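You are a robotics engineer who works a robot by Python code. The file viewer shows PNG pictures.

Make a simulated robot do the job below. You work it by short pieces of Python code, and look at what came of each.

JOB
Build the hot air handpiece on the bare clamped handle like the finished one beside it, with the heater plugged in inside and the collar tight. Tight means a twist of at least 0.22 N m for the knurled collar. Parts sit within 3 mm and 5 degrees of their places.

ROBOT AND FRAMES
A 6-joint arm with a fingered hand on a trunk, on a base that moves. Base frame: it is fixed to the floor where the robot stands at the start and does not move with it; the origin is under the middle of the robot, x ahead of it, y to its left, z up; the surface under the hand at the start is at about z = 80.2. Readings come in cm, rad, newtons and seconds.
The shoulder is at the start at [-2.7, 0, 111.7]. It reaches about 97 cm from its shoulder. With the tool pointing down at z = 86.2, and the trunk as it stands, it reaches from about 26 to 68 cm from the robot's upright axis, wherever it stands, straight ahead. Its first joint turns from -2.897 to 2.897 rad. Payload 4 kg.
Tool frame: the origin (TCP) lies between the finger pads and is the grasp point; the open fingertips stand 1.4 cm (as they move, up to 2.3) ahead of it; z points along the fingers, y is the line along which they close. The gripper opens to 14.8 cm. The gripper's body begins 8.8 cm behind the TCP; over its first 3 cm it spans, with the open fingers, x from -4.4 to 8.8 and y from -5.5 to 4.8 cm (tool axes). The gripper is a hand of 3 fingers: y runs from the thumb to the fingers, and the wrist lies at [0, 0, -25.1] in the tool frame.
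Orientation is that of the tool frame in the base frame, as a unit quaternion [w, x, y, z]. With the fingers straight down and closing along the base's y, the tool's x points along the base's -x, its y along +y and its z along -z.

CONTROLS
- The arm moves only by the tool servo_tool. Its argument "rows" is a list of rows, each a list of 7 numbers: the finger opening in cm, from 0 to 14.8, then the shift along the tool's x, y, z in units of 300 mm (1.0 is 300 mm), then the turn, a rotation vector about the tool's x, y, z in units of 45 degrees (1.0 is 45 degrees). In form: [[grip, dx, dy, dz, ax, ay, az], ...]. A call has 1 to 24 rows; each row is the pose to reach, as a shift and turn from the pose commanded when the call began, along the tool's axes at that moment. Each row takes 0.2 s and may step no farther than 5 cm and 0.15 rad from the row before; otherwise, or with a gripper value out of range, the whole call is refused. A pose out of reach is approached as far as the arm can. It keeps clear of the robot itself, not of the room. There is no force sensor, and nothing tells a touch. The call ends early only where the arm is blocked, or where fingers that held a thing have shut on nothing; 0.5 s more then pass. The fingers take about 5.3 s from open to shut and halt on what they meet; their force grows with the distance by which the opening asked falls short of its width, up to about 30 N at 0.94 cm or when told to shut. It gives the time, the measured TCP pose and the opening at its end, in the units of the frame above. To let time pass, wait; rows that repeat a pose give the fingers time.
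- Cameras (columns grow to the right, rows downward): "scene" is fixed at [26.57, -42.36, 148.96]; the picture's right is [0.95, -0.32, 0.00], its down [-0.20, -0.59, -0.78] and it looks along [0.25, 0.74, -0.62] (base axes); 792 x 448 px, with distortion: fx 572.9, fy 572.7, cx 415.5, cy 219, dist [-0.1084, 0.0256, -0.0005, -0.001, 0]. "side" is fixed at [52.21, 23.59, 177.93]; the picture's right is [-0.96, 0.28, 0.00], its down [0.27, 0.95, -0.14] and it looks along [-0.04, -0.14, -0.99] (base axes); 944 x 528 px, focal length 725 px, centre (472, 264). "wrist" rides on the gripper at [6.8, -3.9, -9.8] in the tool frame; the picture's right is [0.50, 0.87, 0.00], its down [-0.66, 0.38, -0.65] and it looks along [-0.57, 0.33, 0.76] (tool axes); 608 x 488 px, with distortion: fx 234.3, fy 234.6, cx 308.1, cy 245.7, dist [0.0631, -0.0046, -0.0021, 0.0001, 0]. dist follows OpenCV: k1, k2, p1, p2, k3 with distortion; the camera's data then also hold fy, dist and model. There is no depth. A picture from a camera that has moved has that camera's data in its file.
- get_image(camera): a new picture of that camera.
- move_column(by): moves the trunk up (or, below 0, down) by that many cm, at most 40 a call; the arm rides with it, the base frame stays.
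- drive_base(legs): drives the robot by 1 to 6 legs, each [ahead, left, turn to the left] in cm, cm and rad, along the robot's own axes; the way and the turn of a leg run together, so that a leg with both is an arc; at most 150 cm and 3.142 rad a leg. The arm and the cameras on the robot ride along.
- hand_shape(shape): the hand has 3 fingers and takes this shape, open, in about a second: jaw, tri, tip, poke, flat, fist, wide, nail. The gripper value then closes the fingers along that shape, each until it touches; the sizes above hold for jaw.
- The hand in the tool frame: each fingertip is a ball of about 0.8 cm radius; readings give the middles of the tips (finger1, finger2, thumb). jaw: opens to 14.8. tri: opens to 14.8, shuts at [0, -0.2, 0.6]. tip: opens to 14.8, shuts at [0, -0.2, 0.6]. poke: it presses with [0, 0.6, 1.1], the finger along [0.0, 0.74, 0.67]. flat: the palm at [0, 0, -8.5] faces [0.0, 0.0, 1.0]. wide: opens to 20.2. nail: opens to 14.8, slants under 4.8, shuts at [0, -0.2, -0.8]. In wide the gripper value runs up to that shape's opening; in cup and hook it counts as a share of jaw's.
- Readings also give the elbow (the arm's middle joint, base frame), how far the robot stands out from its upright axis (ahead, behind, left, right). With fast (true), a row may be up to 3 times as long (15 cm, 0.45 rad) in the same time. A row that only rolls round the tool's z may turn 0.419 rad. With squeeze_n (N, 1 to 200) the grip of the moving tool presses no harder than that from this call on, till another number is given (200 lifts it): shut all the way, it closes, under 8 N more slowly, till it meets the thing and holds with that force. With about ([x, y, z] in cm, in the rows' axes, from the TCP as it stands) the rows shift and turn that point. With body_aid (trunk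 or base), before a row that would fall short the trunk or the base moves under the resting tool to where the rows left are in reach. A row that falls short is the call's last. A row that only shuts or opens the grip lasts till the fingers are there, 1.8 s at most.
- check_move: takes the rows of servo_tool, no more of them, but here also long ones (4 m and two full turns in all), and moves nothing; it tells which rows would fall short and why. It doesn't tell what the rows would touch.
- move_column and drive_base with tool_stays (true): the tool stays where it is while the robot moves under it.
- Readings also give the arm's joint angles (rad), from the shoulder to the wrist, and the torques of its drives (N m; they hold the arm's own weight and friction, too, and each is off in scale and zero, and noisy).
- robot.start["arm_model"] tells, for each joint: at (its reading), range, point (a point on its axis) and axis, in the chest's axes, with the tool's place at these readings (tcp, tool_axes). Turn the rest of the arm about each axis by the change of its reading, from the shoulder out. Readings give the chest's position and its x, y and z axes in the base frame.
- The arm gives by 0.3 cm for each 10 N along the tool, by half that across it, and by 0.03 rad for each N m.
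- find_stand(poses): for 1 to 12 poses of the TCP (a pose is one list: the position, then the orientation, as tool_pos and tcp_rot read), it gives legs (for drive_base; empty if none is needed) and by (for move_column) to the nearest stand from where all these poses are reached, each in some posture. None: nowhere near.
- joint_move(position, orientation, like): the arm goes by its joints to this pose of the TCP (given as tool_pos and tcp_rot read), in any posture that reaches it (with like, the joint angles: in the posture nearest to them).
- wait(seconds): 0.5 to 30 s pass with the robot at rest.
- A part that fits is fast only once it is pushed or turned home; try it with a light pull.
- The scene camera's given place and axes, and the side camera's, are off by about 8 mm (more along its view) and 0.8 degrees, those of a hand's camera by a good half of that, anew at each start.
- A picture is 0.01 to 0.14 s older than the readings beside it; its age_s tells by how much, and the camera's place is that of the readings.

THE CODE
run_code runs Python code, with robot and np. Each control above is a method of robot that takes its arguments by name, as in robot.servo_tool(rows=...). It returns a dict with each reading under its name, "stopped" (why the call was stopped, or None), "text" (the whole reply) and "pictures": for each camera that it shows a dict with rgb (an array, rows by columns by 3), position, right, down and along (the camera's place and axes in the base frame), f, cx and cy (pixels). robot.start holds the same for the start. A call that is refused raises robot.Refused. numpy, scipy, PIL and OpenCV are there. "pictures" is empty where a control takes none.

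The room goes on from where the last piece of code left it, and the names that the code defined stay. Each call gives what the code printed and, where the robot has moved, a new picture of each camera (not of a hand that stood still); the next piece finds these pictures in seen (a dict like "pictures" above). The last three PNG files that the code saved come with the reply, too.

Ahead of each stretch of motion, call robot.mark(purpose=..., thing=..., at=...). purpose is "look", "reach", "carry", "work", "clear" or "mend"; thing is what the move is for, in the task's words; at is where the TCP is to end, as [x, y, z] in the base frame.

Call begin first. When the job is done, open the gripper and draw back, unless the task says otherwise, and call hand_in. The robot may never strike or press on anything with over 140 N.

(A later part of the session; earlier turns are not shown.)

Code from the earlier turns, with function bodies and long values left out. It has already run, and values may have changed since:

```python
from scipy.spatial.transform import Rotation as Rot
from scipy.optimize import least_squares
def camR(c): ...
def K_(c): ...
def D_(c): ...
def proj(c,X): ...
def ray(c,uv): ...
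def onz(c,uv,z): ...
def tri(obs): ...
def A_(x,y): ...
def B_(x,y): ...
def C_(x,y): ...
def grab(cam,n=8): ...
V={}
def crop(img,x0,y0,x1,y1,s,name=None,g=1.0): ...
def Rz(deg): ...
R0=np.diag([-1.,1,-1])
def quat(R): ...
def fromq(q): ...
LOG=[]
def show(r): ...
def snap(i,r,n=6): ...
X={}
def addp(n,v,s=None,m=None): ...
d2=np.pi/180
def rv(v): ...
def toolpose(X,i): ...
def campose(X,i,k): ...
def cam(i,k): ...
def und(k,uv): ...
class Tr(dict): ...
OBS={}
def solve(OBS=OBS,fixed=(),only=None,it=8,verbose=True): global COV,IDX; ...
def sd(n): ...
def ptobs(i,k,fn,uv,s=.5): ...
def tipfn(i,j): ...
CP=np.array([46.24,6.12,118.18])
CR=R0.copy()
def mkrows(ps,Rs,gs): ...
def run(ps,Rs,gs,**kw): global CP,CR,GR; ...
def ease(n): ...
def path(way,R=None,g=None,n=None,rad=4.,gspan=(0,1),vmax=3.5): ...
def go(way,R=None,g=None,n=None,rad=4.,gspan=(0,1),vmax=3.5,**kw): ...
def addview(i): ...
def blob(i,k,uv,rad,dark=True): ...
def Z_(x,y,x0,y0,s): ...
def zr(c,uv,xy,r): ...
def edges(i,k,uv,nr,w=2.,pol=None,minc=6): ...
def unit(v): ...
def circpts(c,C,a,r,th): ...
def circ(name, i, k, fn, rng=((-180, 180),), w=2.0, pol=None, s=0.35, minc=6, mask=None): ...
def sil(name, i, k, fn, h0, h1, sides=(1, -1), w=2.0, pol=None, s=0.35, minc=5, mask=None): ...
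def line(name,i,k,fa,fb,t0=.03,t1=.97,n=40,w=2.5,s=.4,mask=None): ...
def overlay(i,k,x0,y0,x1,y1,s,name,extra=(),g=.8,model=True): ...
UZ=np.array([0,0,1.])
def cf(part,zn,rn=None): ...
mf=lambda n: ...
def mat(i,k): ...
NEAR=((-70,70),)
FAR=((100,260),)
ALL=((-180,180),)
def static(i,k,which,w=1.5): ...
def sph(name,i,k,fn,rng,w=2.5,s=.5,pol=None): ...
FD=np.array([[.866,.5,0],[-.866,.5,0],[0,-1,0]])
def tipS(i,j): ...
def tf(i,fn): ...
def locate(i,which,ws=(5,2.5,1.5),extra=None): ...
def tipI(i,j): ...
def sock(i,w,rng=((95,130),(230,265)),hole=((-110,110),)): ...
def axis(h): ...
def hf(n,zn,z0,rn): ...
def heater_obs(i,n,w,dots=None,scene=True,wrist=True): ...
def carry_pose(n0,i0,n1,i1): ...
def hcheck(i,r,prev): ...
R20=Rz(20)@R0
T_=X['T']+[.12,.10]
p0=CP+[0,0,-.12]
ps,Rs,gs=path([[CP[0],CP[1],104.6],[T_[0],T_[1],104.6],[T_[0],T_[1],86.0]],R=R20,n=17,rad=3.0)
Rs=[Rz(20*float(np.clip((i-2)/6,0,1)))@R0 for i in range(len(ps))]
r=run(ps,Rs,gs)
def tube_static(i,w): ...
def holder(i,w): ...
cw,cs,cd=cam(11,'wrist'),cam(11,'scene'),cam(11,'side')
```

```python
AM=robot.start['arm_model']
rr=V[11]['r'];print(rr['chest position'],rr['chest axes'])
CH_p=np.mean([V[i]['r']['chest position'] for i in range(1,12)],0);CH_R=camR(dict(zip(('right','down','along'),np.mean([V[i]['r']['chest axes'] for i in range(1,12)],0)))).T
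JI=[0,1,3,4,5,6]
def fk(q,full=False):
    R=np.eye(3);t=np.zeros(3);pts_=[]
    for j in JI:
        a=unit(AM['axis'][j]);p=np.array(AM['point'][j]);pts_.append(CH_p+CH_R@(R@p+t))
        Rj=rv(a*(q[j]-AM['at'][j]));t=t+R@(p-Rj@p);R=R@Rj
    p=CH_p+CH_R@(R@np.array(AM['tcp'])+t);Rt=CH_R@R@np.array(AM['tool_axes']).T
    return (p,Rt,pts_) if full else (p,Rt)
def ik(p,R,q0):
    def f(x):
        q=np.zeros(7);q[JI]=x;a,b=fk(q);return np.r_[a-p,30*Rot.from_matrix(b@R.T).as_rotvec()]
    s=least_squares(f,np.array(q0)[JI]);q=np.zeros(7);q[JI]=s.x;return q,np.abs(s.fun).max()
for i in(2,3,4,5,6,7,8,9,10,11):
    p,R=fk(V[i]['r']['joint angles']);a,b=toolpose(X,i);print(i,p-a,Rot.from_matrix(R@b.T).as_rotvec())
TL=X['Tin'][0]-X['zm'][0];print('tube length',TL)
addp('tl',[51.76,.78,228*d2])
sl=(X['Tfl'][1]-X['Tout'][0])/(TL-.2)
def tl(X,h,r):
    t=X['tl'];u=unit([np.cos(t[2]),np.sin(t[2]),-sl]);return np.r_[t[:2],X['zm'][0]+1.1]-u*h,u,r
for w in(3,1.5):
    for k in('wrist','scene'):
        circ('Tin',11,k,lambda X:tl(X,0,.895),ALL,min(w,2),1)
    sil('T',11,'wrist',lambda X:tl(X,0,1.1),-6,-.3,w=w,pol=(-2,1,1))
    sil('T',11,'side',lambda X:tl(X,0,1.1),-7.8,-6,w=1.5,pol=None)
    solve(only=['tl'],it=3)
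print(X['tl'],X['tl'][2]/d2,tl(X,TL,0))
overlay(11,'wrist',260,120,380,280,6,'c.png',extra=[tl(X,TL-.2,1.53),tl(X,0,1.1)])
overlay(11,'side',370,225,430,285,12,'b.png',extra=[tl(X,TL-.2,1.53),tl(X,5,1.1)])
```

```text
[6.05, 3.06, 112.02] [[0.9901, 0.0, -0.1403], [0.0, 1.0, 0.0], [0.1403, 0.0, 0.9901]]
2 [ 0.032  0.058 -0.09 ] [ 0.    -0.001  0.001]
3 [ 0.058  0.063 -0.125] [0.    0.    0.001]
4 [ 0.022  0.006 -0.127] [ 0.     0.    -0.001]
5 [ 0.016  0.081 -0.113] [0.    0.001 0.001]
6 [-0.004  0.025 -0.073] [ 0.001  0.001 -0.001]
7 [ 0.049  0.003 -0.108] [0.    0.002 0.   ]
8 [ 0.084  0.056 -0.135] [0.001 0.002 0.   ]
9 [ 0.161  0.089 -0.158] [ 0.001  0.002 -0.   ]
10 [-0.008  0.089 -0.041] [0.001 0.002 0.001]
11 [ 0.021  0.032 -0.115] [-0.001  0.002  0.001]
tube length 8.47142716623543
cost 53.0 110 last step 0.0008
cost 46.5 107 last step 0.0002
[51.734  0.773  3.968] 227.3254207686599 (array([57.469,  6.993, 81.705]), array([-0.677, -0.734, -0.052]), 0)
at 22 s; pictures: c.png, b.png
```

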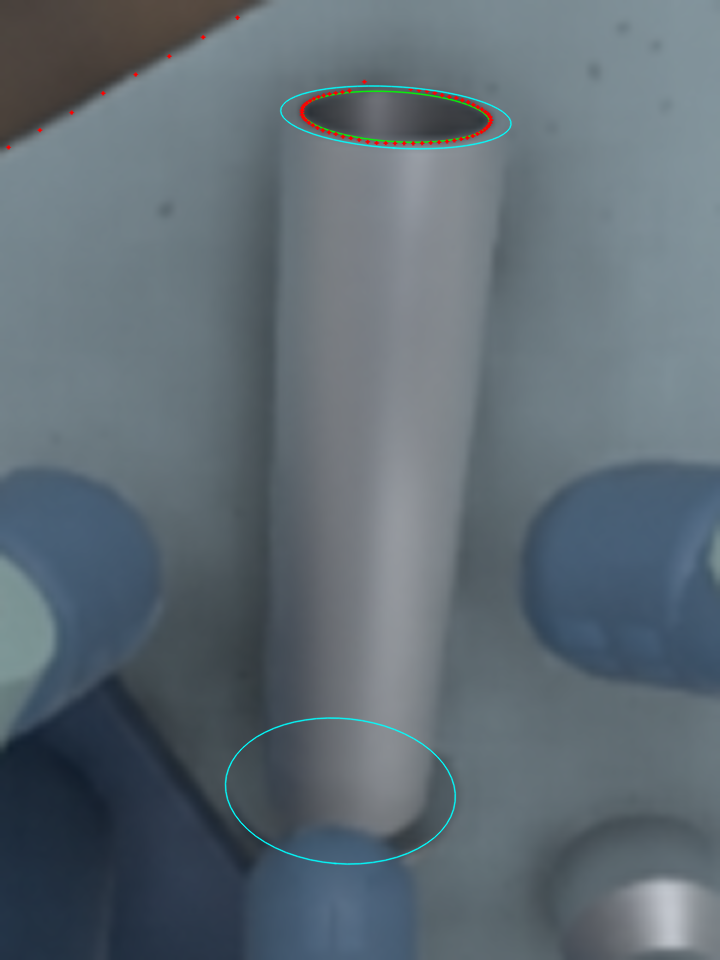

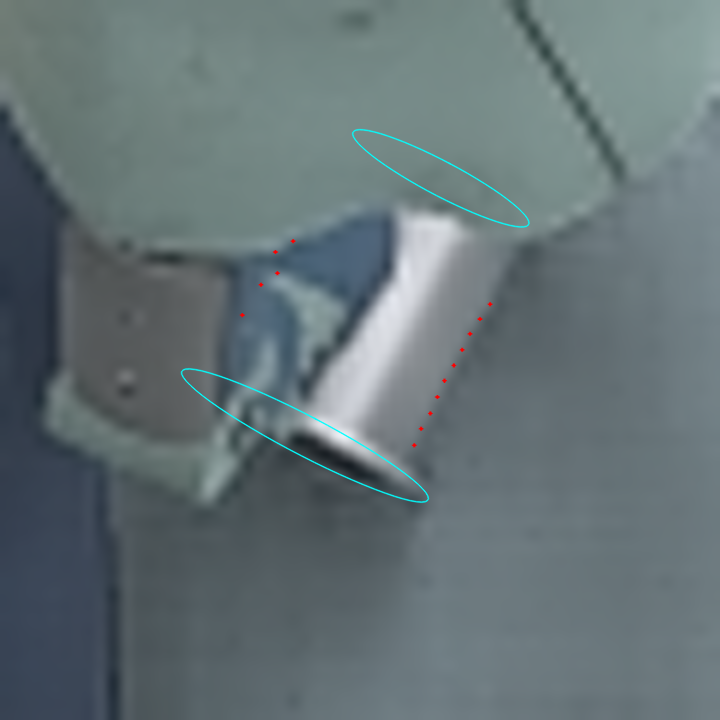

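```python
Cm,u,_=tl(X,4.1,0)
z=unit(np.array([0,0,-1])-u*(u@[0,0,-1]));y=np.cross(z,u);RG=np.c_[u,y,z]
PG=Cm+.63*y-.5*z;print(PG,RG)
qg,e=ik(PG,RG,V[11]['r']['joint angles']);print(qg,e)
def RH(phi):
    z=np.array([np.cos(phi*d2),np.sin(phi*d2),0]);return np.c_[UZ,np.cross(z,UZ),z]
for phi in(-20,0,15):
  for zz in(106,98.3):
    R=RH(phi);p=np.r_[X['S'],zz]+.63*R[:,1]-.5*R[:,2]
    q,e=ik(p,R,[0,.5,0,2.4,0,-1.4,1.57]);print(phi,zz,q,round(e,3),np.array(fk(q,True)[2])[[2,4]].round(1).tolist())
HP=[([0,0,-11],5.6),([0,0,-17],4.5),([0,0,-25.1],7),([7.6,-4.4,-10.8],2.3),([4.2,-.6,.5],1.2),([-4.3,-.6,.5],1.6)]+[(FD[j]*5.3+[0,0,-4.2],1.5) for j in range(3)]+[(FD[j]*2.8+[0,0,.5],1) for j in range(3)]
def clear(p,R,HP=HP,OB=None):
    OB=OB or [(X['S'],100.7,.9),(X['S'],94,2),(X['F'],105.3,.4),(X['F'],103.2,1.3),(X['F'],94.5,2.1)]
    m=1e9
    for c,r in HP:
        w=p+R@np.array(c,float);m=min(m,w[2]-r-80.2)
        for xy,zt,ro in OB: m=min(m,np.hypot(max(0,np.linalg.norm(w[:2]-xy)-ro),max(0,w[2]-zt))-r)
    return m
qa,_=ik(np.array([48,3.5,97]),RG,qg);qb,_=ik(np.array([61,3.8,109]),RH(0),[0,.5,0,2.4,0,-1.4,1.57]);print(qa,qb)
for t in np.linspace(0,1,11):
    p,R=fk(qa+(qb-qa)*t);print(round(t,1),p,round(clear(p,R),1))
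```

```text
[54.029  4.191 81.979] [[-0.677 -0.735  0.035]
 [-0.734  0.678  0.038]
 [-0.052 -0.    -0.999]]
[-0.005  0.57   0.     2.038  0.106  0.359 -2.49 ] 7.117269202295154e-11
-20 106 [-0.311  0.473  0.     2.459  0.657 -1.537  1.491] 0.0 [[32.8, 9.3, 140.1], [38.4, 12.6, 106.0]]
-20 98.3 [-0.301  0.728  0.     2.39   0.651 -1.684  1.605] 0.0 [[38.9, 11.2, 133.0], [38.4, 12.6, 98.3]]
0 106 [-0.028  0.452  0.     2.544  0.028 -1.566  1.567] 0.0 [[33.1, 3.6, 140.5], [37.1, 3.8, 106.0]]
0 98.3 [-0.027  0.726  0.     2.47   0.027 -1.766  1.572] 0.0 [[40.1, 3.8, 132.9], [37.1, 3.8, 98.3]]
15 106 [ 0.193  0.462  0.     2.497 -0.454 -1.542  1.615] 0.0 [[33.1, -0.9, 140.3], [38.2, -2.8, 106.0]]
15 98.3 [ 0.187  0.725  0.     2.425 -0.452 -1.715  1.53 ] 0.0 [[39.6, -2.1, 133.0], [38.2, -2.8, 98.3]]
[ 0.013  0.126  0.     2.203  0.067  0.639 -2.463] [-0.03   0.333  0.     2.593  0.029 -1.496  1.565]
0.0 [48.   3.5 97. ] 8.3
0.1 [51.02   3.294 95.71 ] 4.3
0.2 [53.844  3.123 95.081] 2.0
0.3 [56.392  3.001 95.094] 1.4
0.4 [58.584  2.94  95.716] 0.8
0.5 [60.351  2.944 96.903] 0.3
0.6 [61.63   3.015 98.598] -0.9
0.7 [ 62.369   3.147 100.733] -0.8
0.8 [ 62.527   3.332 103.234] -0.5
0.9 [ 62.076   3.555 106.018] 0.1
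1.0 [ 61.    3.8 109. ] 2.4
at 22 s; pictures: none, as the robot has not moved
```

```python
for A,B in[((48,5,104),(60.5,4.6,109)),((50,5,107),(61,4.4,109)),((47,5,103),(59.5,5,108))]:
    qa,_=ik(np.array(A),RG,qg);qb,_=ik(np.array(B),RH(-20),[0,.5,0,2.4,0,-1.4,1.57]);print(qa,qb,[round(clear(*fk(qa+(qb-qa)*t)),1) for t in np.linspace(0,1,11)])
tgt=PG+[.08,.13,0]
robot.mark(purpose='mend',thing='tube',at=list(tgt))
n=9;e=ease(n);p0=CP.copy();w=Rot.from_matrix(CR.T@RG).as_rotvec();e2=np.r_[ease(6),1,1,1]
ez=np.array([.02,.07,.16,.28,.43,.6,.78,.92,1])
ps=[np.r_[p0[:2]+(tgt-p0)[:2]*a,p0[2]+(tgt[2]-p0[2])*b] for a,b in zip(e2,ez)];Rs=[CR@rv(w*a) for a in e2];gs=[min(6,3.8+.55*(i+1)) for i in range(n)]
print([round(clear(p,R,HP[:4]+HP[6:9]),1) for p,R in zip(ps,Rs)])
r=run(ps,Rs,gs)
snap(12,r);addview(12)
locate(12,'',extra=lambda w:holder(12,w))
overlay(12,'wrist',180,100,450,340,4,'c.png',extra=[tl(X,TL-.2,1.53),tl(X,0,1.1),tl(X,4.1,1.1)])
crop(V[12]['scene']['img'],450,295,570,400,8,'a.png',.7);
```

```text
[-0.03  -0.001  0.     2.122  0.044  0.844 -2.396] [-0.349  0.364  0.     2.509  0.696 -1.496  1.446] [np.float64(9.7), np.float64(5.6), np.float64(2.9), np.float64(1.1), np.float64(-0.0), np.float64(-0.8), np.float64(-1.4), np.float64(-1.6), np.float64(-1.6), np.float64(-0.2), np.float64(2.5)]
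[-0.028  0.005  0.     2.014  0.041  0.946 -2.392] [-0.337  0.367  0.     2.496  0.685 -1.487  1.443] [np.float64(9.2), np.float64(5.4), np.float64(2.9), np.float64(1.0), np.float64(0.5), np.float64(-1.0), np.float64(-1.2), np.float64(-0.9), np.float64(-1.4), np.float64(-0.1), np.float64(2.4)]
[-0.03  -0.008  0.     2.167  0.045  0.807 -2.397] [-0.372  0.394  0.     2.529  0.717 -1.538  1.475] [np.float64(10.4), np.float64(6.3), np.float64(3.5), np.float64(1.5), np.float64(0.3), np.float64(-0.6), np.float64(-1.0), np.float64(-1.2), np.float64(-0.8), np.float64(-0.4), np.float64(1.9)]
[np.float64(1.2), np.float64(1.3), np.float64(1.4), np.float64(1.4), np.float64(1.4), np.float64(1.4), np.float64(1.4), np.float64(1.4), np.float64(1.4)]
{'stopped': None, 'clock': 23.9, 'tool_pos': [54.13, 4.21, 81.89], 'tcp_rot': [0.022, -0.399, 0.917, 0.009], 'opening': 5.81, 'fingertips': [[3.36, 1.9, 0.64], [-3.34, 1.96, 0.59], [-0.01, -3.8, 0.61]], 'joint angles': [-0.009, 0.574, 0.0, 2.035, 0.096, 0.361, -2.471], 'joint torques': [0.0, -13.19, 0.61, -3.84, -0.18, -0.05, 0.0]}
cost 60.5 146 last step 0.0018
cost 36.0 136 last step 0.0
cost 30.7 133 last step 0.0
tool [54.077  4.131 81.924] minus cmd [-0.032 -0.191 -0.055] rot [0.0, 0.0018, -0.006] [0.013 0.005 0.005 0.001 0.001 0.   ]
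at 24 s; pictures: scene, wrist, side, c.png, a.png
```

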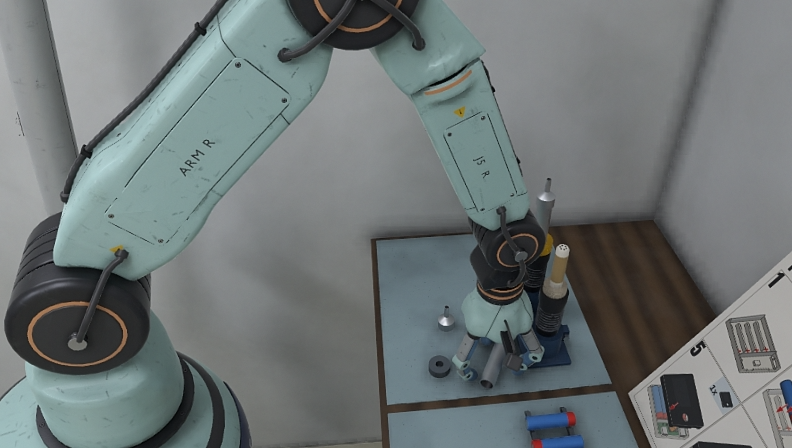

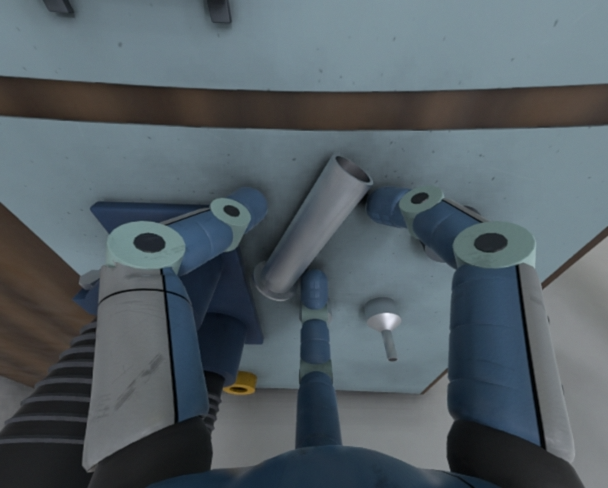

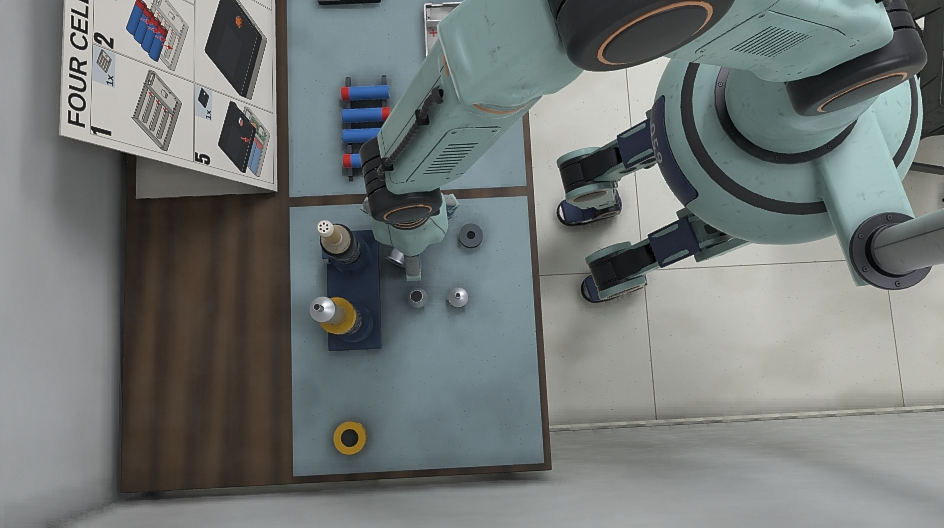

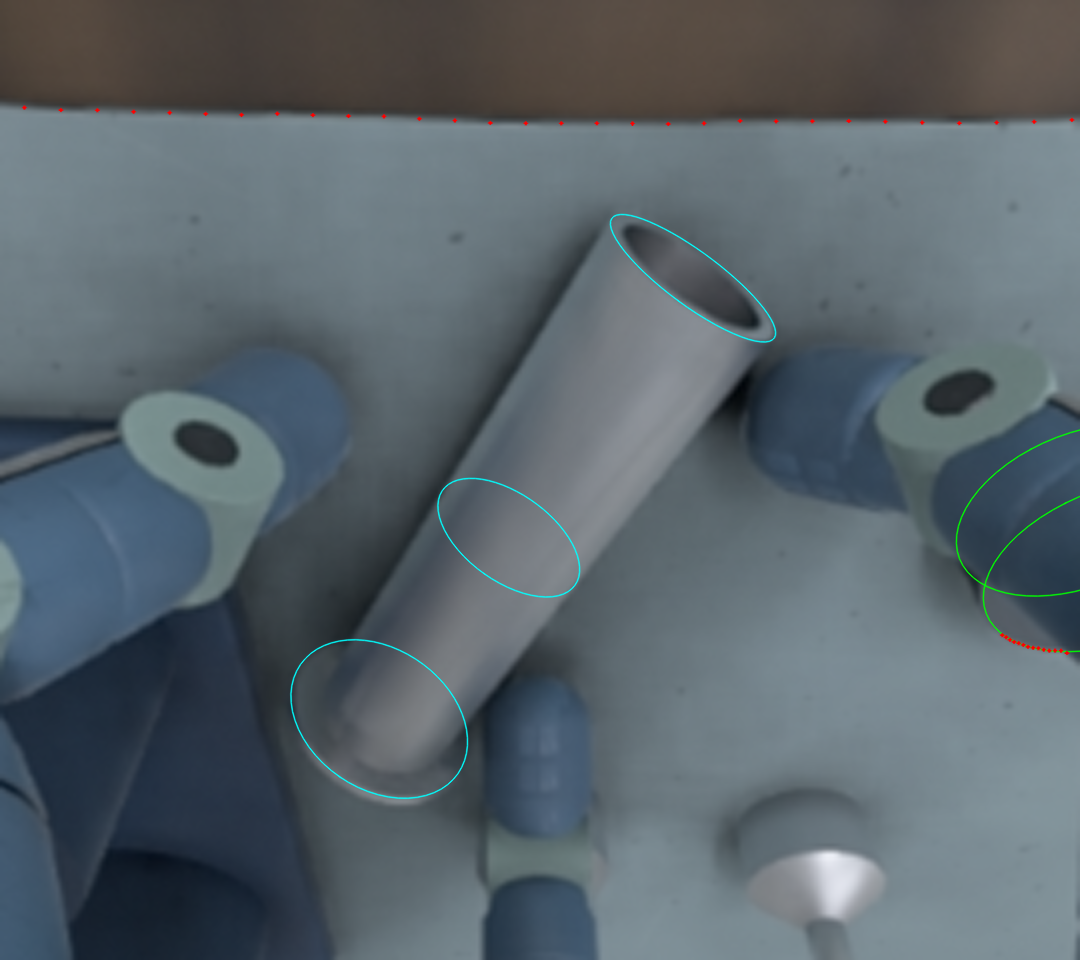

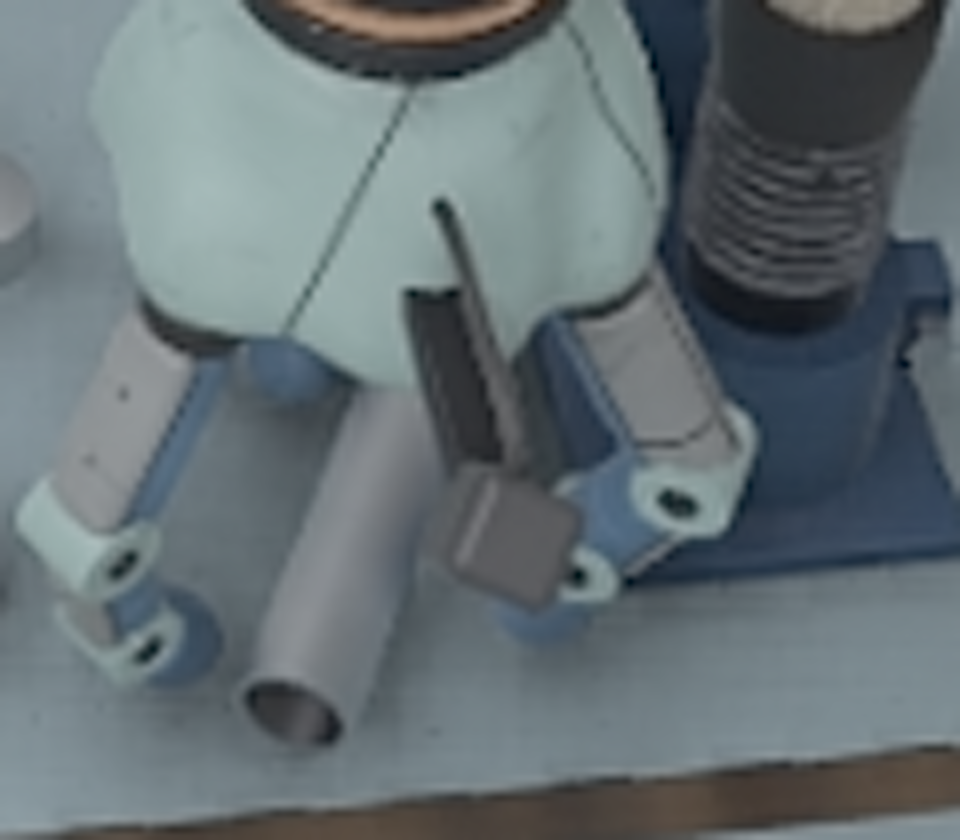

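```python
robot.mark(purpose='mend',thing='tube',at=list(CP))
r=run([CP],[CR],[0],squeeze_n=15)
snap(13,r);addview(13)
locate(13,'N')
overlay(13,'wrist',180,100,450,340,4,'c.png',extra=[tl(X,TL-.2,1.53),tl(X,0,1.1),tl(X,4.1,1.1)])
crop(V[13]['scene']['img'],450,295,570,400,8,'a.png',.7);
```

```text
{'stopped': None, 'clock': 26.0, 'tool_pos': [54.13, 4.21, 81.89], 'tcp_rot': [0.022, -0.399, 0.917, 0.009], 'opening': 2.26, 'fingertips': [[0.71, 0.92, 0.23], [-0.61, 0.86, 0.19], [-0.04, -2.21, 0.62]], 'joint angles': [-0.009, 0.574, 0.0, 2.035, 0.096, 0.36, -2.473], 'joint torques': [-0.08, -13.03, 0.48, -4.13, -0.1, -0.09, -0.02]}
cost 36.8 153 last step 0.0007
cost 35.4 156 last step 0.0
cost 35.3 155 last step 0.0
tool [54.033  4.139 81.917] minus cmd [-0.076 -0.182 -0.062] rot [0.0007, -0.0009, -0.0069] [0.008 0.004 0.005 0.001 0.    0.   ]
at 26 s; pictures: scene, wrist, side, c.png, a.png
```

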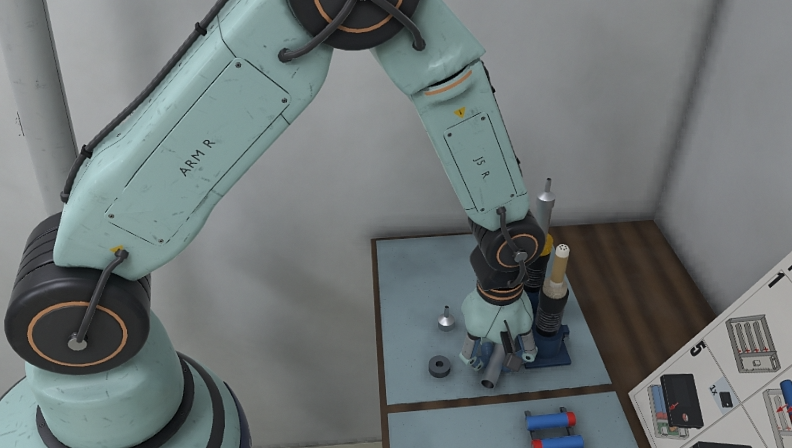

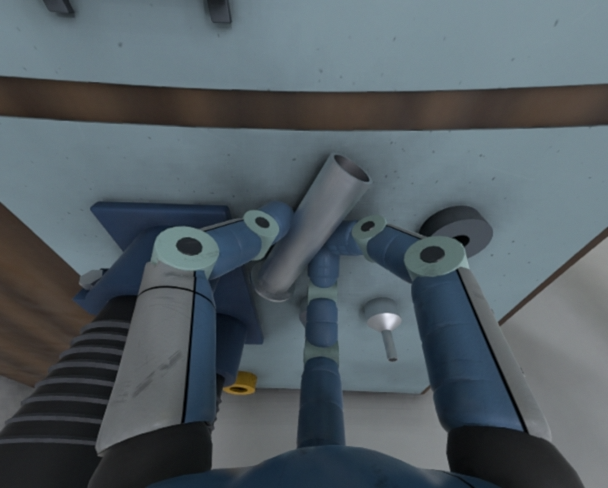

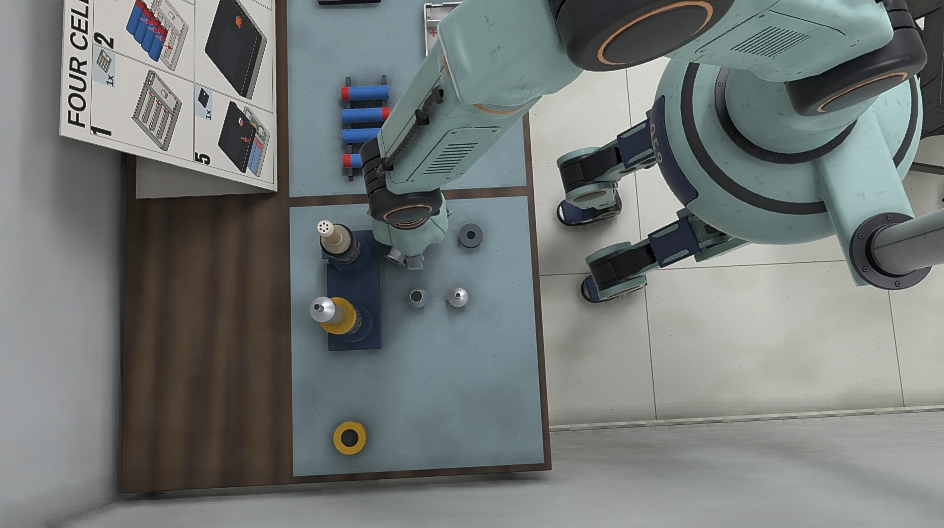

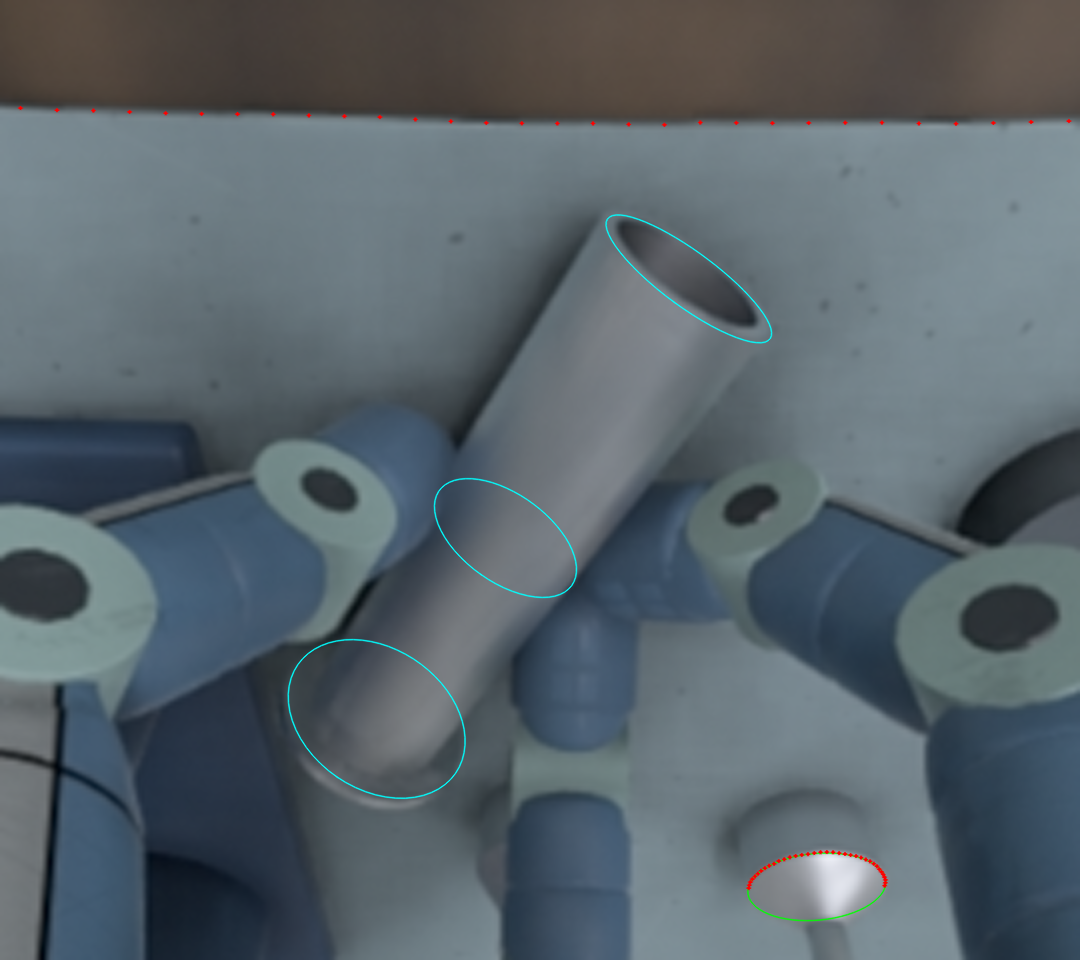

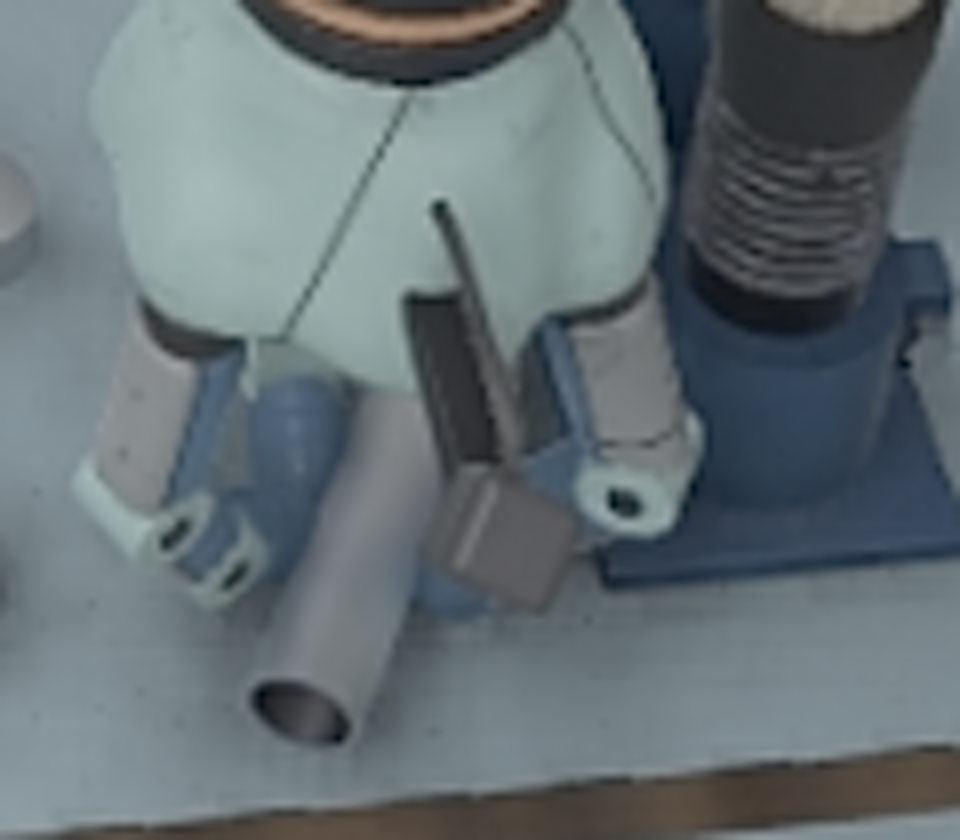

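```python
q13=np.array(V[13]['r']['joint angles'])
def Ry(deg): return Rot.from_euler('y',deg,degrees=True).as_matrix()
RA=Ry(-38)@Rz(-70)@R0
PA=np.array([56,4.3,111.])
qa,e=ik(PA,RA,[0,0,0,2.2,0,.3,-.4]);PB=np.array([61.3,4.3,110.]);qb,e2=ik(PB,RH(-20),[0,.5,0,2.4,.6,-1.4,1.57]);print(qa,qb,e,e2)
for t in np.linspace(0,1,6):
    p,R=fk(qa+(qb-qa)*t);print(round(t,1),p,round(clear(p,R),1))
n=24
ps,_,gs=path([CP+[0,0,4],[51.5,4.3,94],[52,4.3,104],PA],n=n,rad=6)
prof=np.r_[0,0,0,0,.25,.6,np.ones(15),.8,.5,.2];u_=np.cumsum(prof)/prof.sum()
Rtil=RG@(Rz(47.3)@R0).T;wt=Rot.from_matrix(Rtil).as_rotvec()
Rs=[Ry(-38*t)@rv(wt*(1-t))@Rz(47.3+(-70-47.3)*t)@R0 for t in u_]
q=q13;Rp=CR
for p,R in zip(ps,Rs):
    q,e=ik(p,R,q);print(p,q,round(clear(p,R),1),Rot.from_matrix(Rp.T@R).magnitude().round(3));Rp=R
print(robot.check_move(rows=mkrows(ps,Rs,gs))['text'])
```

```text
[-0.046 -0.188  0.     2.286 -0.137  0.242 -0.185] [-0.332  0.335  0.     2.491  0.683 -1.457  1.42 ] 1.4210854715202004e-14 2.1316282072803006e-14
0.0 [ 56.    4.3 111. ] 10.2
0.2 [ 60.179   8.183 109.835] 4.9
0.4 [ 63.041   9.646 109.274] 2.4
0.6 [ 64.326   8.918 108.997] 1.6
0.8 [ 63.759   6.763 109.11 ] 2.6
1.0 [ 61.3   4.3 110. ] 3.4
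Traceback (most recent call last):
  File "code28", line 16, in <module>
    q,e=ik(p,R,q);print(p,q,round(clear(p,R),1),Rot.from_matrix(Rp.T@R).magnitude().round(3));Rp=R
                                                ^^^^^^^^^^^^^^^^^^^^^^^^^^^^^^^^^^^^^^^^^
AttributeError: 'float' object has no attribute 'round'
at 26 s; pictures: none, as the robot has not moved
```

```python
PA=np.array([55,4.0,110.]);PB=np.array([61.8,3.7,108.5])
qa,e=ik(PA,RA,[0,0,0,2.2,0,.3,-.4]);qb,e2=ik(PB,RH(15),[0,.5,0,2.4,-.4,-1.4,1.57]);print(qa,qb,e,e2)
for t in np.linspace(0,1,6):
    p,R=fk(qa+(qb-qa)*t);print(round(t,1),p,round(clear(p,R),1))
ps,_,gs=path([CP+[0,0,4],[51.5,4.3,94],[52,4.3,104],PA],n=n,rad=6)
q=q13;Rp=CR
for p,R in zip(ps,Rs):
    q,e=ik(p,R,q);print(p,q,round(clear(p,R),1),round(Rot.from_matrix(Rp.T@R).magnitude(),3));Rp=R
print(robot.check_move(rows=mkrows(ps,Rs,gs))['text'])
```

```text
[-0.036 -0.198  0.     2.331 -0.127  0.207 -0.2  ] [ 0.199  0.371  0.     2.525 -0.461 -1.486  1.644] 8.881784197001252e-15 3.0100593454590323e-12
0.0 [ 55.   4. 110.] 10.3
0.2 [ 59.299   3.081 108.533] 5.8
0.4 [ 62.141   2.84  107.604] 3.5
0.6 [ 63.481   3.109 107.244] 3.0
0.8 [ 63.337   3.545 107.525] 1.3
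1.0 [ 61.8   3.7 108.5] 1.9
[54.109  4.321 82.103] [-0.008  0.568  0.     2.035  0.103  0.364 -2.484] -0.0 0.0
[54.109  4.321 82.471] [-0.008  0.56   0.     2.037  0.101  0.371 -2.482] 0.4 0.0
[54.109  4.321 83.079] [-0.008  0.545  0.     2.038  0.098  0.384 -2.479] 1.0 0.0
[54.109  4.321 83.915] [-0.008  0.525  0.     2.04   0.094  0.401 -2.474] 1.4 0.0
[54.043  4.321 84.962] [-0.009  0.497  0.     2.052  0.09   0.409 -2.441] 1.8 0.031
[53.843  4.319 86.192] [-0.01   0.458  0.     2.079  0.088  0.399 -2.367] 2.1 0.073
[53.518  4.317 87.575] [-0.011  0.408  0.     2.121  0.086  0.371 -2.248] 2.0 0.122
[53.088  4.313 89.086] [-0.013  0.354  0.     2.164  0.083  0.346 -2.126] 2.1 0.122
[52.587  4.309 90.705] [-0.015  0.296  0.     2.206  0.078  0.325 -2.002] 2.3 0.122
[52.172  4.305 92.446] [-0.017  0.236  0.     2.243  0.07   0.312 -1.875] 2.6 0.122
[51.889  4.303 94.277] [-0.019  0.176  0.     2.271  0.06   0.306 -1.746] 3.0 0.123
[51.739  4.301 96.157] [-0.021  0.118  0.     2.292  0.047  0.307 -1.614] 3.9 0.123
[51.717  4.3   98.042] [-0.024  0.063  0.     2.307  0.034  0.312 -1.481] 4.4 0.123
[51.806  4.299 99.893] [-0.026  0.012  0.     2.315  0.02   0.318 -1.348] 4.6 0.123
[ 51.993   4.288 101.673] [-0.028 -0.033  0.     2.318  0.007  0.324 -1.217] 5.0 0.123
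[ 52.282   4.265 103.343] [-0.03  -0.073  0.     2.318 -0.006  0.328 -1.086] 5.8 0.123
[ 52.669   4.231 104.865] [-0.031 -0.105  0.     2.315 -0.017  0.327 -0.956] 6.8 0.123
[ 53.142   4.185 106.203] [-0.032 -0.131  0.     2.312 -0.029  0.32  -0.827] 7.7 0.123
[ 53.666   4.133 107.332] [-0.032 -0.15   0.     2.309 -0.042  0.305 -0.697] 8.4 0.123
[ 54.135   4.086 108.27 ] [-0.033 -0.165  0.     2.31  -0.057  0.284 -0.564] 9.1 0.123
[ 54.509   4.049 109.017] [-0.034 -0.179  0.     2.317 -0.079  0.255 -0.425] 9.7 0.123
[ 54.78    4.022 109.56 ] [-0.035 -0.189  0.     2.324 -0.101  0.23  -0.308] 10.0 0.099
[ 54.945   4.006 109.89 ] [-0.036 -0.195  0.     2.328 -0.118  0.214 -0.232] 10.2 0.062
[ 55.   4. 110.] [-0.036 -0.198  0.     2.331 -0.127  0.207 -0.2  ] 10.3 0.025
every row is in reach
fingertips at the last pose, as now bent (base frame): [[55.5, 5.0, 110.2], [55.9, 3.8, 110.4], [53.7, 3.3, 108.2]]
at 26 s; pictures: scene, wrist, side
```

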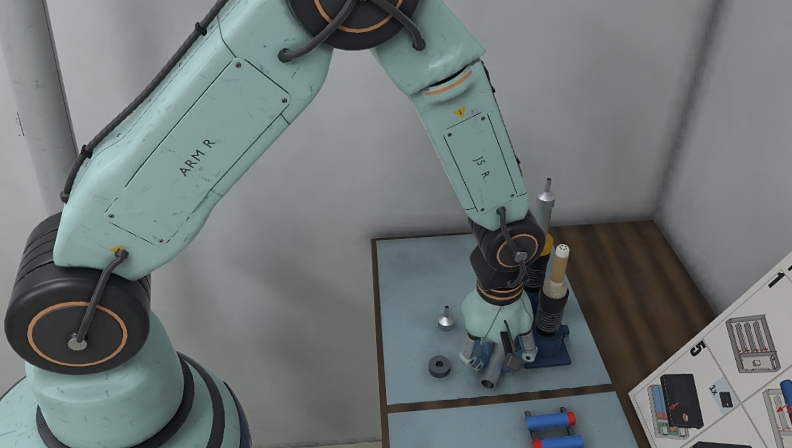

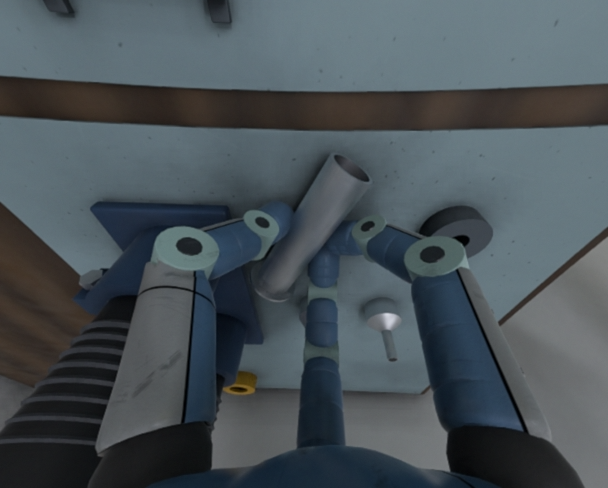

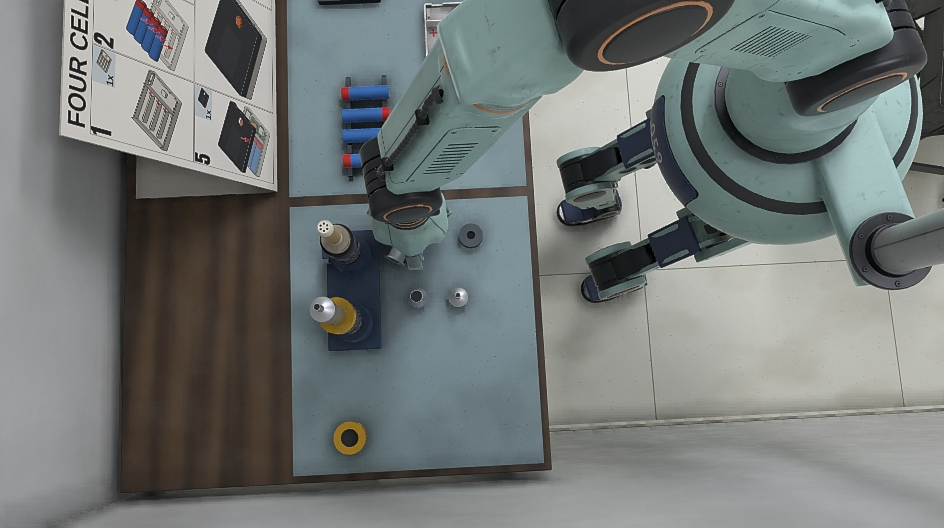

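```python
robot.mark(purpose='carry',thing='tube',at=list(PA))
r=run(ps,Rs,gs)
snap(14,r,3);addview(14)
p,R=toolpose(X,13);TH_c=R.T@(tl(X,0,0)[0]-p);TH_a=R.T@tl(X,0,0)[1];print(TH_c,TH_a)
p,R=toolpose(X,14)
overlay(14,'wrist',180,100,450,340,4,'c.png',extra=[(p+R@(TH_c-TH_a*h),R@TH_a,rr) for h,rr in((0,1.1),(4.1,1.1),(TL-.2,1.53))])
```

```text
{'stopped': None, 'clock': 31.2, 'tool_pos': [54.78, 3.98, 109.97], 'tcp_rot': [0.267, 0.542, 0.775, 0.186], 'opening': 2.24, 'fingertips': [[0.72, 0.74, 0.25], [-0.63, 0.82, 0.24], [0.01, -2.32, 0.7]], 'joint angles': [-0.035, -0.199, 0.0, 2.334, -0.127, 0.206, -0.202], 'joint torques': [-0.11, -5.25, 0.53, -8.04, -0.13, -0.66, -0.08]}
[ 4.058 -0.619  0.435] [ 1.    -0.007 -0.001]
at 31 s; pictures: scene, wrist, side, c.png
```

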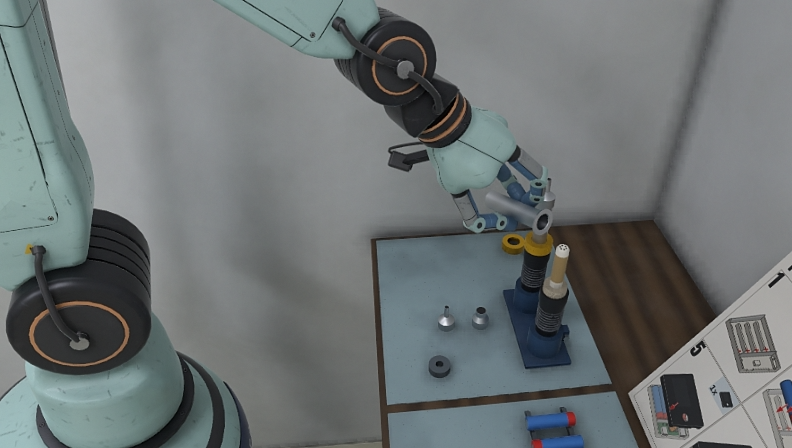

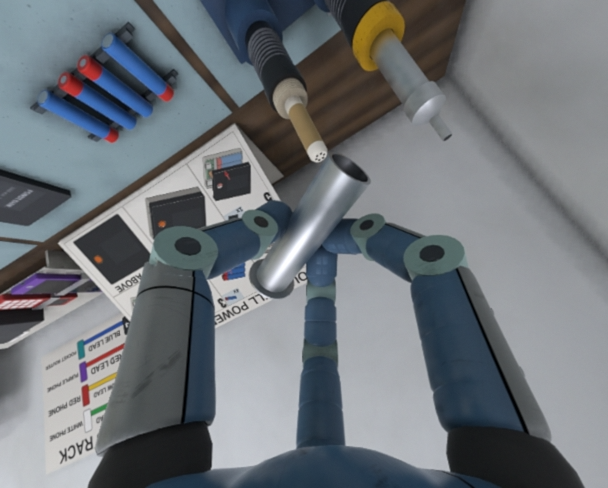

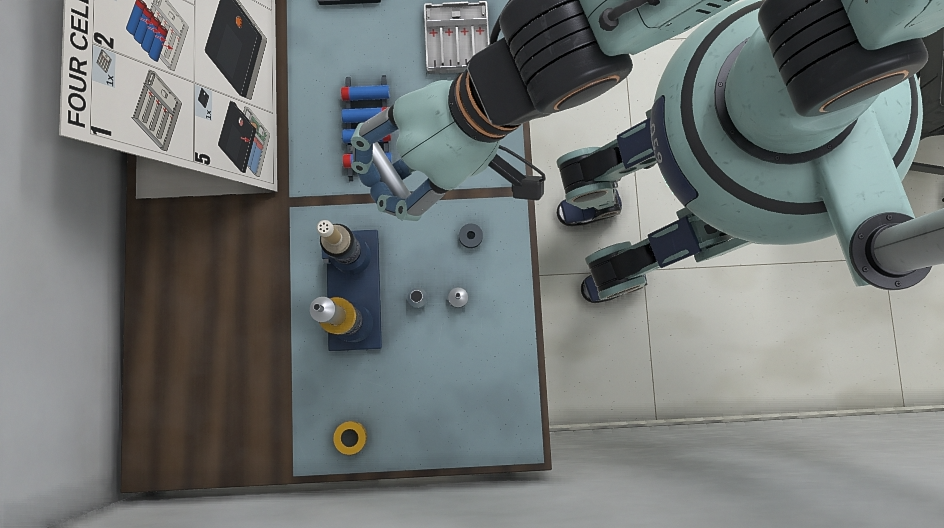

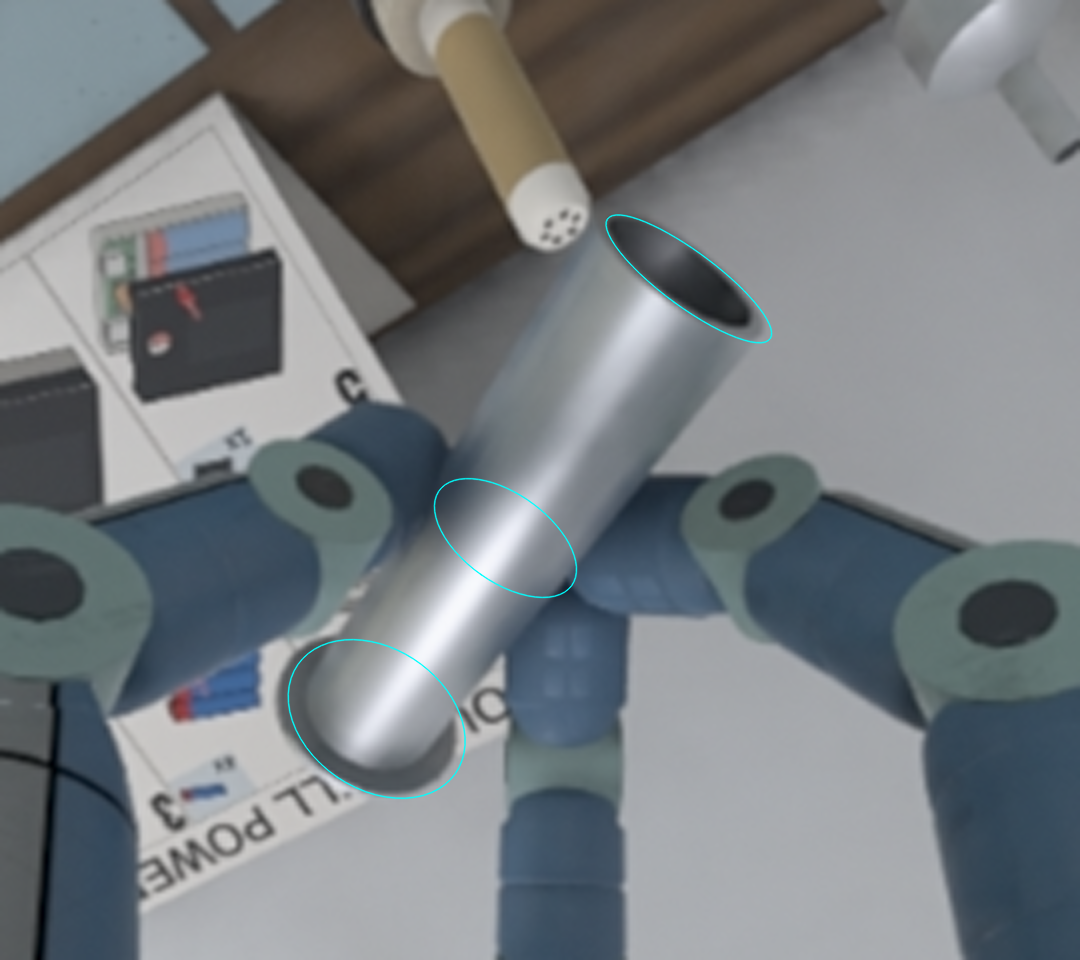

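```python
RB=RH(15);PB=np.r_[X['S'],109.0]+.72*RB[:,1]-.45*RB[:,2]
qb,e=ik(PB,RB,qb);print(PB,qb)
robot.mark(purpose='carry',thing='tube',at=list(PB))
r=robot.joint_move(position=[float(x) for x in PB],orientation=quat(RB),like=[float(x) for x in qb])
CP=PB.copy();CR=RB.copy();r['CP']=CP.copy();r['CR']=CR.copy();print(r['text']);LOG.append(r)
snap(15,r);addview(15)
crop(V[15]['wrist']['img'],160,130,400,420,4,'c.png',.8)
crop(V[15]['scene']['img'],510,160,630,300,7,'a.png',.7)
crop(V[15]['side']['img'],270,160,390,280,8,'b.png',.7);
```

```text
[ 62.442   3.628 109.   ] [ 0.198  0.359  0.     2.507 -0.461 -1.459  1.657]
Traceback (most recent call last):
  File "code31", line 5, in <module>
    r=robot.joint_move(position=[float(x) for x in PB],orientation=quat(RB),like=[float(x) for x in qb])
Refused: it found no way there; nothing moved
at 31 s; pictures: scene, wrist, side
```

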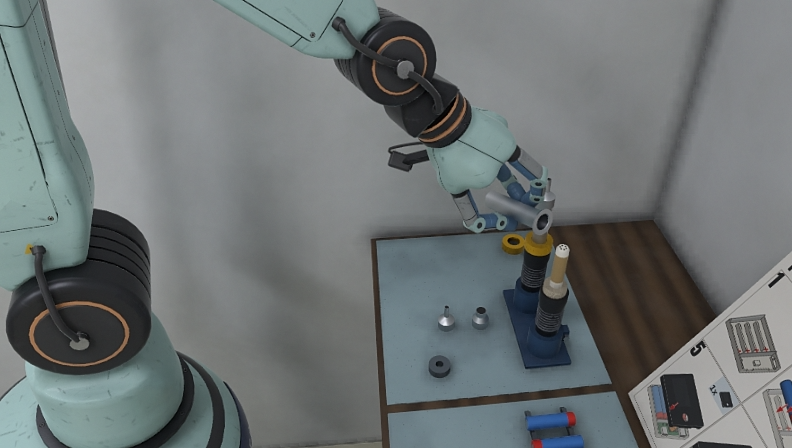

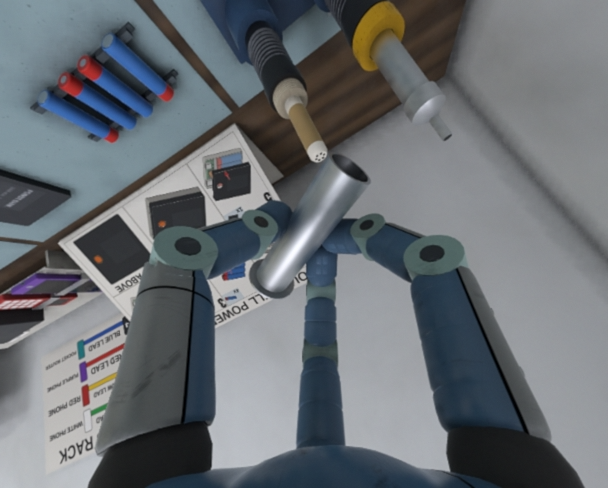

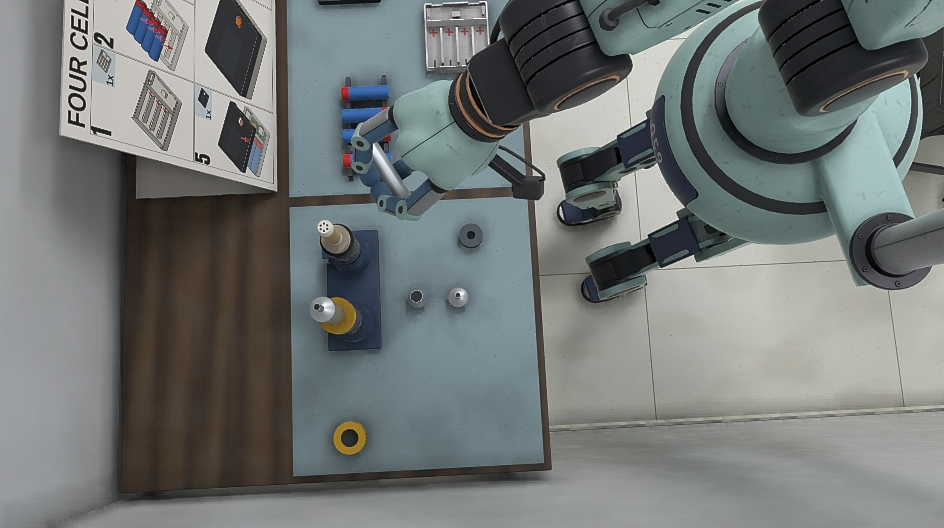

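```python
qa,_=ik(CP,CR,V[14]['r']['joint angles'])
def jrows(qa,qb,n,lift=0):
    ps=[];Rs=[]
    prof=np.r_[.4,.8,np.ones(n-4),.7,.3]
    for t in np.cumsum(prof)/prof.sum():
        p,R=fk(qa+(qb-qa)*t);ps.append(p);Rs.append(camR(dict(zip(('right','down','along'),R))))
    return ps,Rs
for phi,q5 in((15,-.4),(30,-.8),(-20,.6)):
    RB=RH(phi);PB=np.r_[X['S'],109.0]+.72*RB[:,1]-.45*RB[:,2]
    qb,e=ik(PB,RB,[0,.4,0,2.4,q5,-1.4,1.57])
    ps,Rs=jrows(qa,qb,19)
    ps2=ps+[PB-[0,0,h] for h in(3,6,9,11)];Rs2=Rs+[RB]*4
    print(phi,qb,robot.check_move(rows=mkrows(ps2,Rs2,[0]*23))['text'])
    print(robot.find_stand(poses=[list(map(float,PB-[0,0,h]))+quat(RB) for h in(0,11)])['text'])
```

```text
15 [ 0.198  0.359  0.     2.507 -0.461 -1.459  1.657] every row is in reach
fingertips at the last pose, as now bent (base frame): [[62.8, 2.9, 98.6], [62.9, 2.9, 97.3], [62.5, 6.0, 97.9]]
legs: []
by: 0.0
30 [ 0.358  0.407  0.     2.374 -0.884 -1.463  1.779] every row is in reach
fingertips at the last pose, as now bent (base frame): [[63.2, 3.0, 98.7], [63.3, 3.1, 97.4], [62.1, 5.9, 98.0]]
legs: []
by: 0.0
-20 [-0.312  0.373  0.     2.472  0.661 -1.468  1.437] every row is in reach
fingertips at the last pose, as now bent (base frame): [[61.9, 3.1, 98.6], [62.0, 3.1, 97.3], [63.4, 5.9, 97.9]]
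legs: []
by: 0.0
at 31 s; pictures: scene, wrist, side
```

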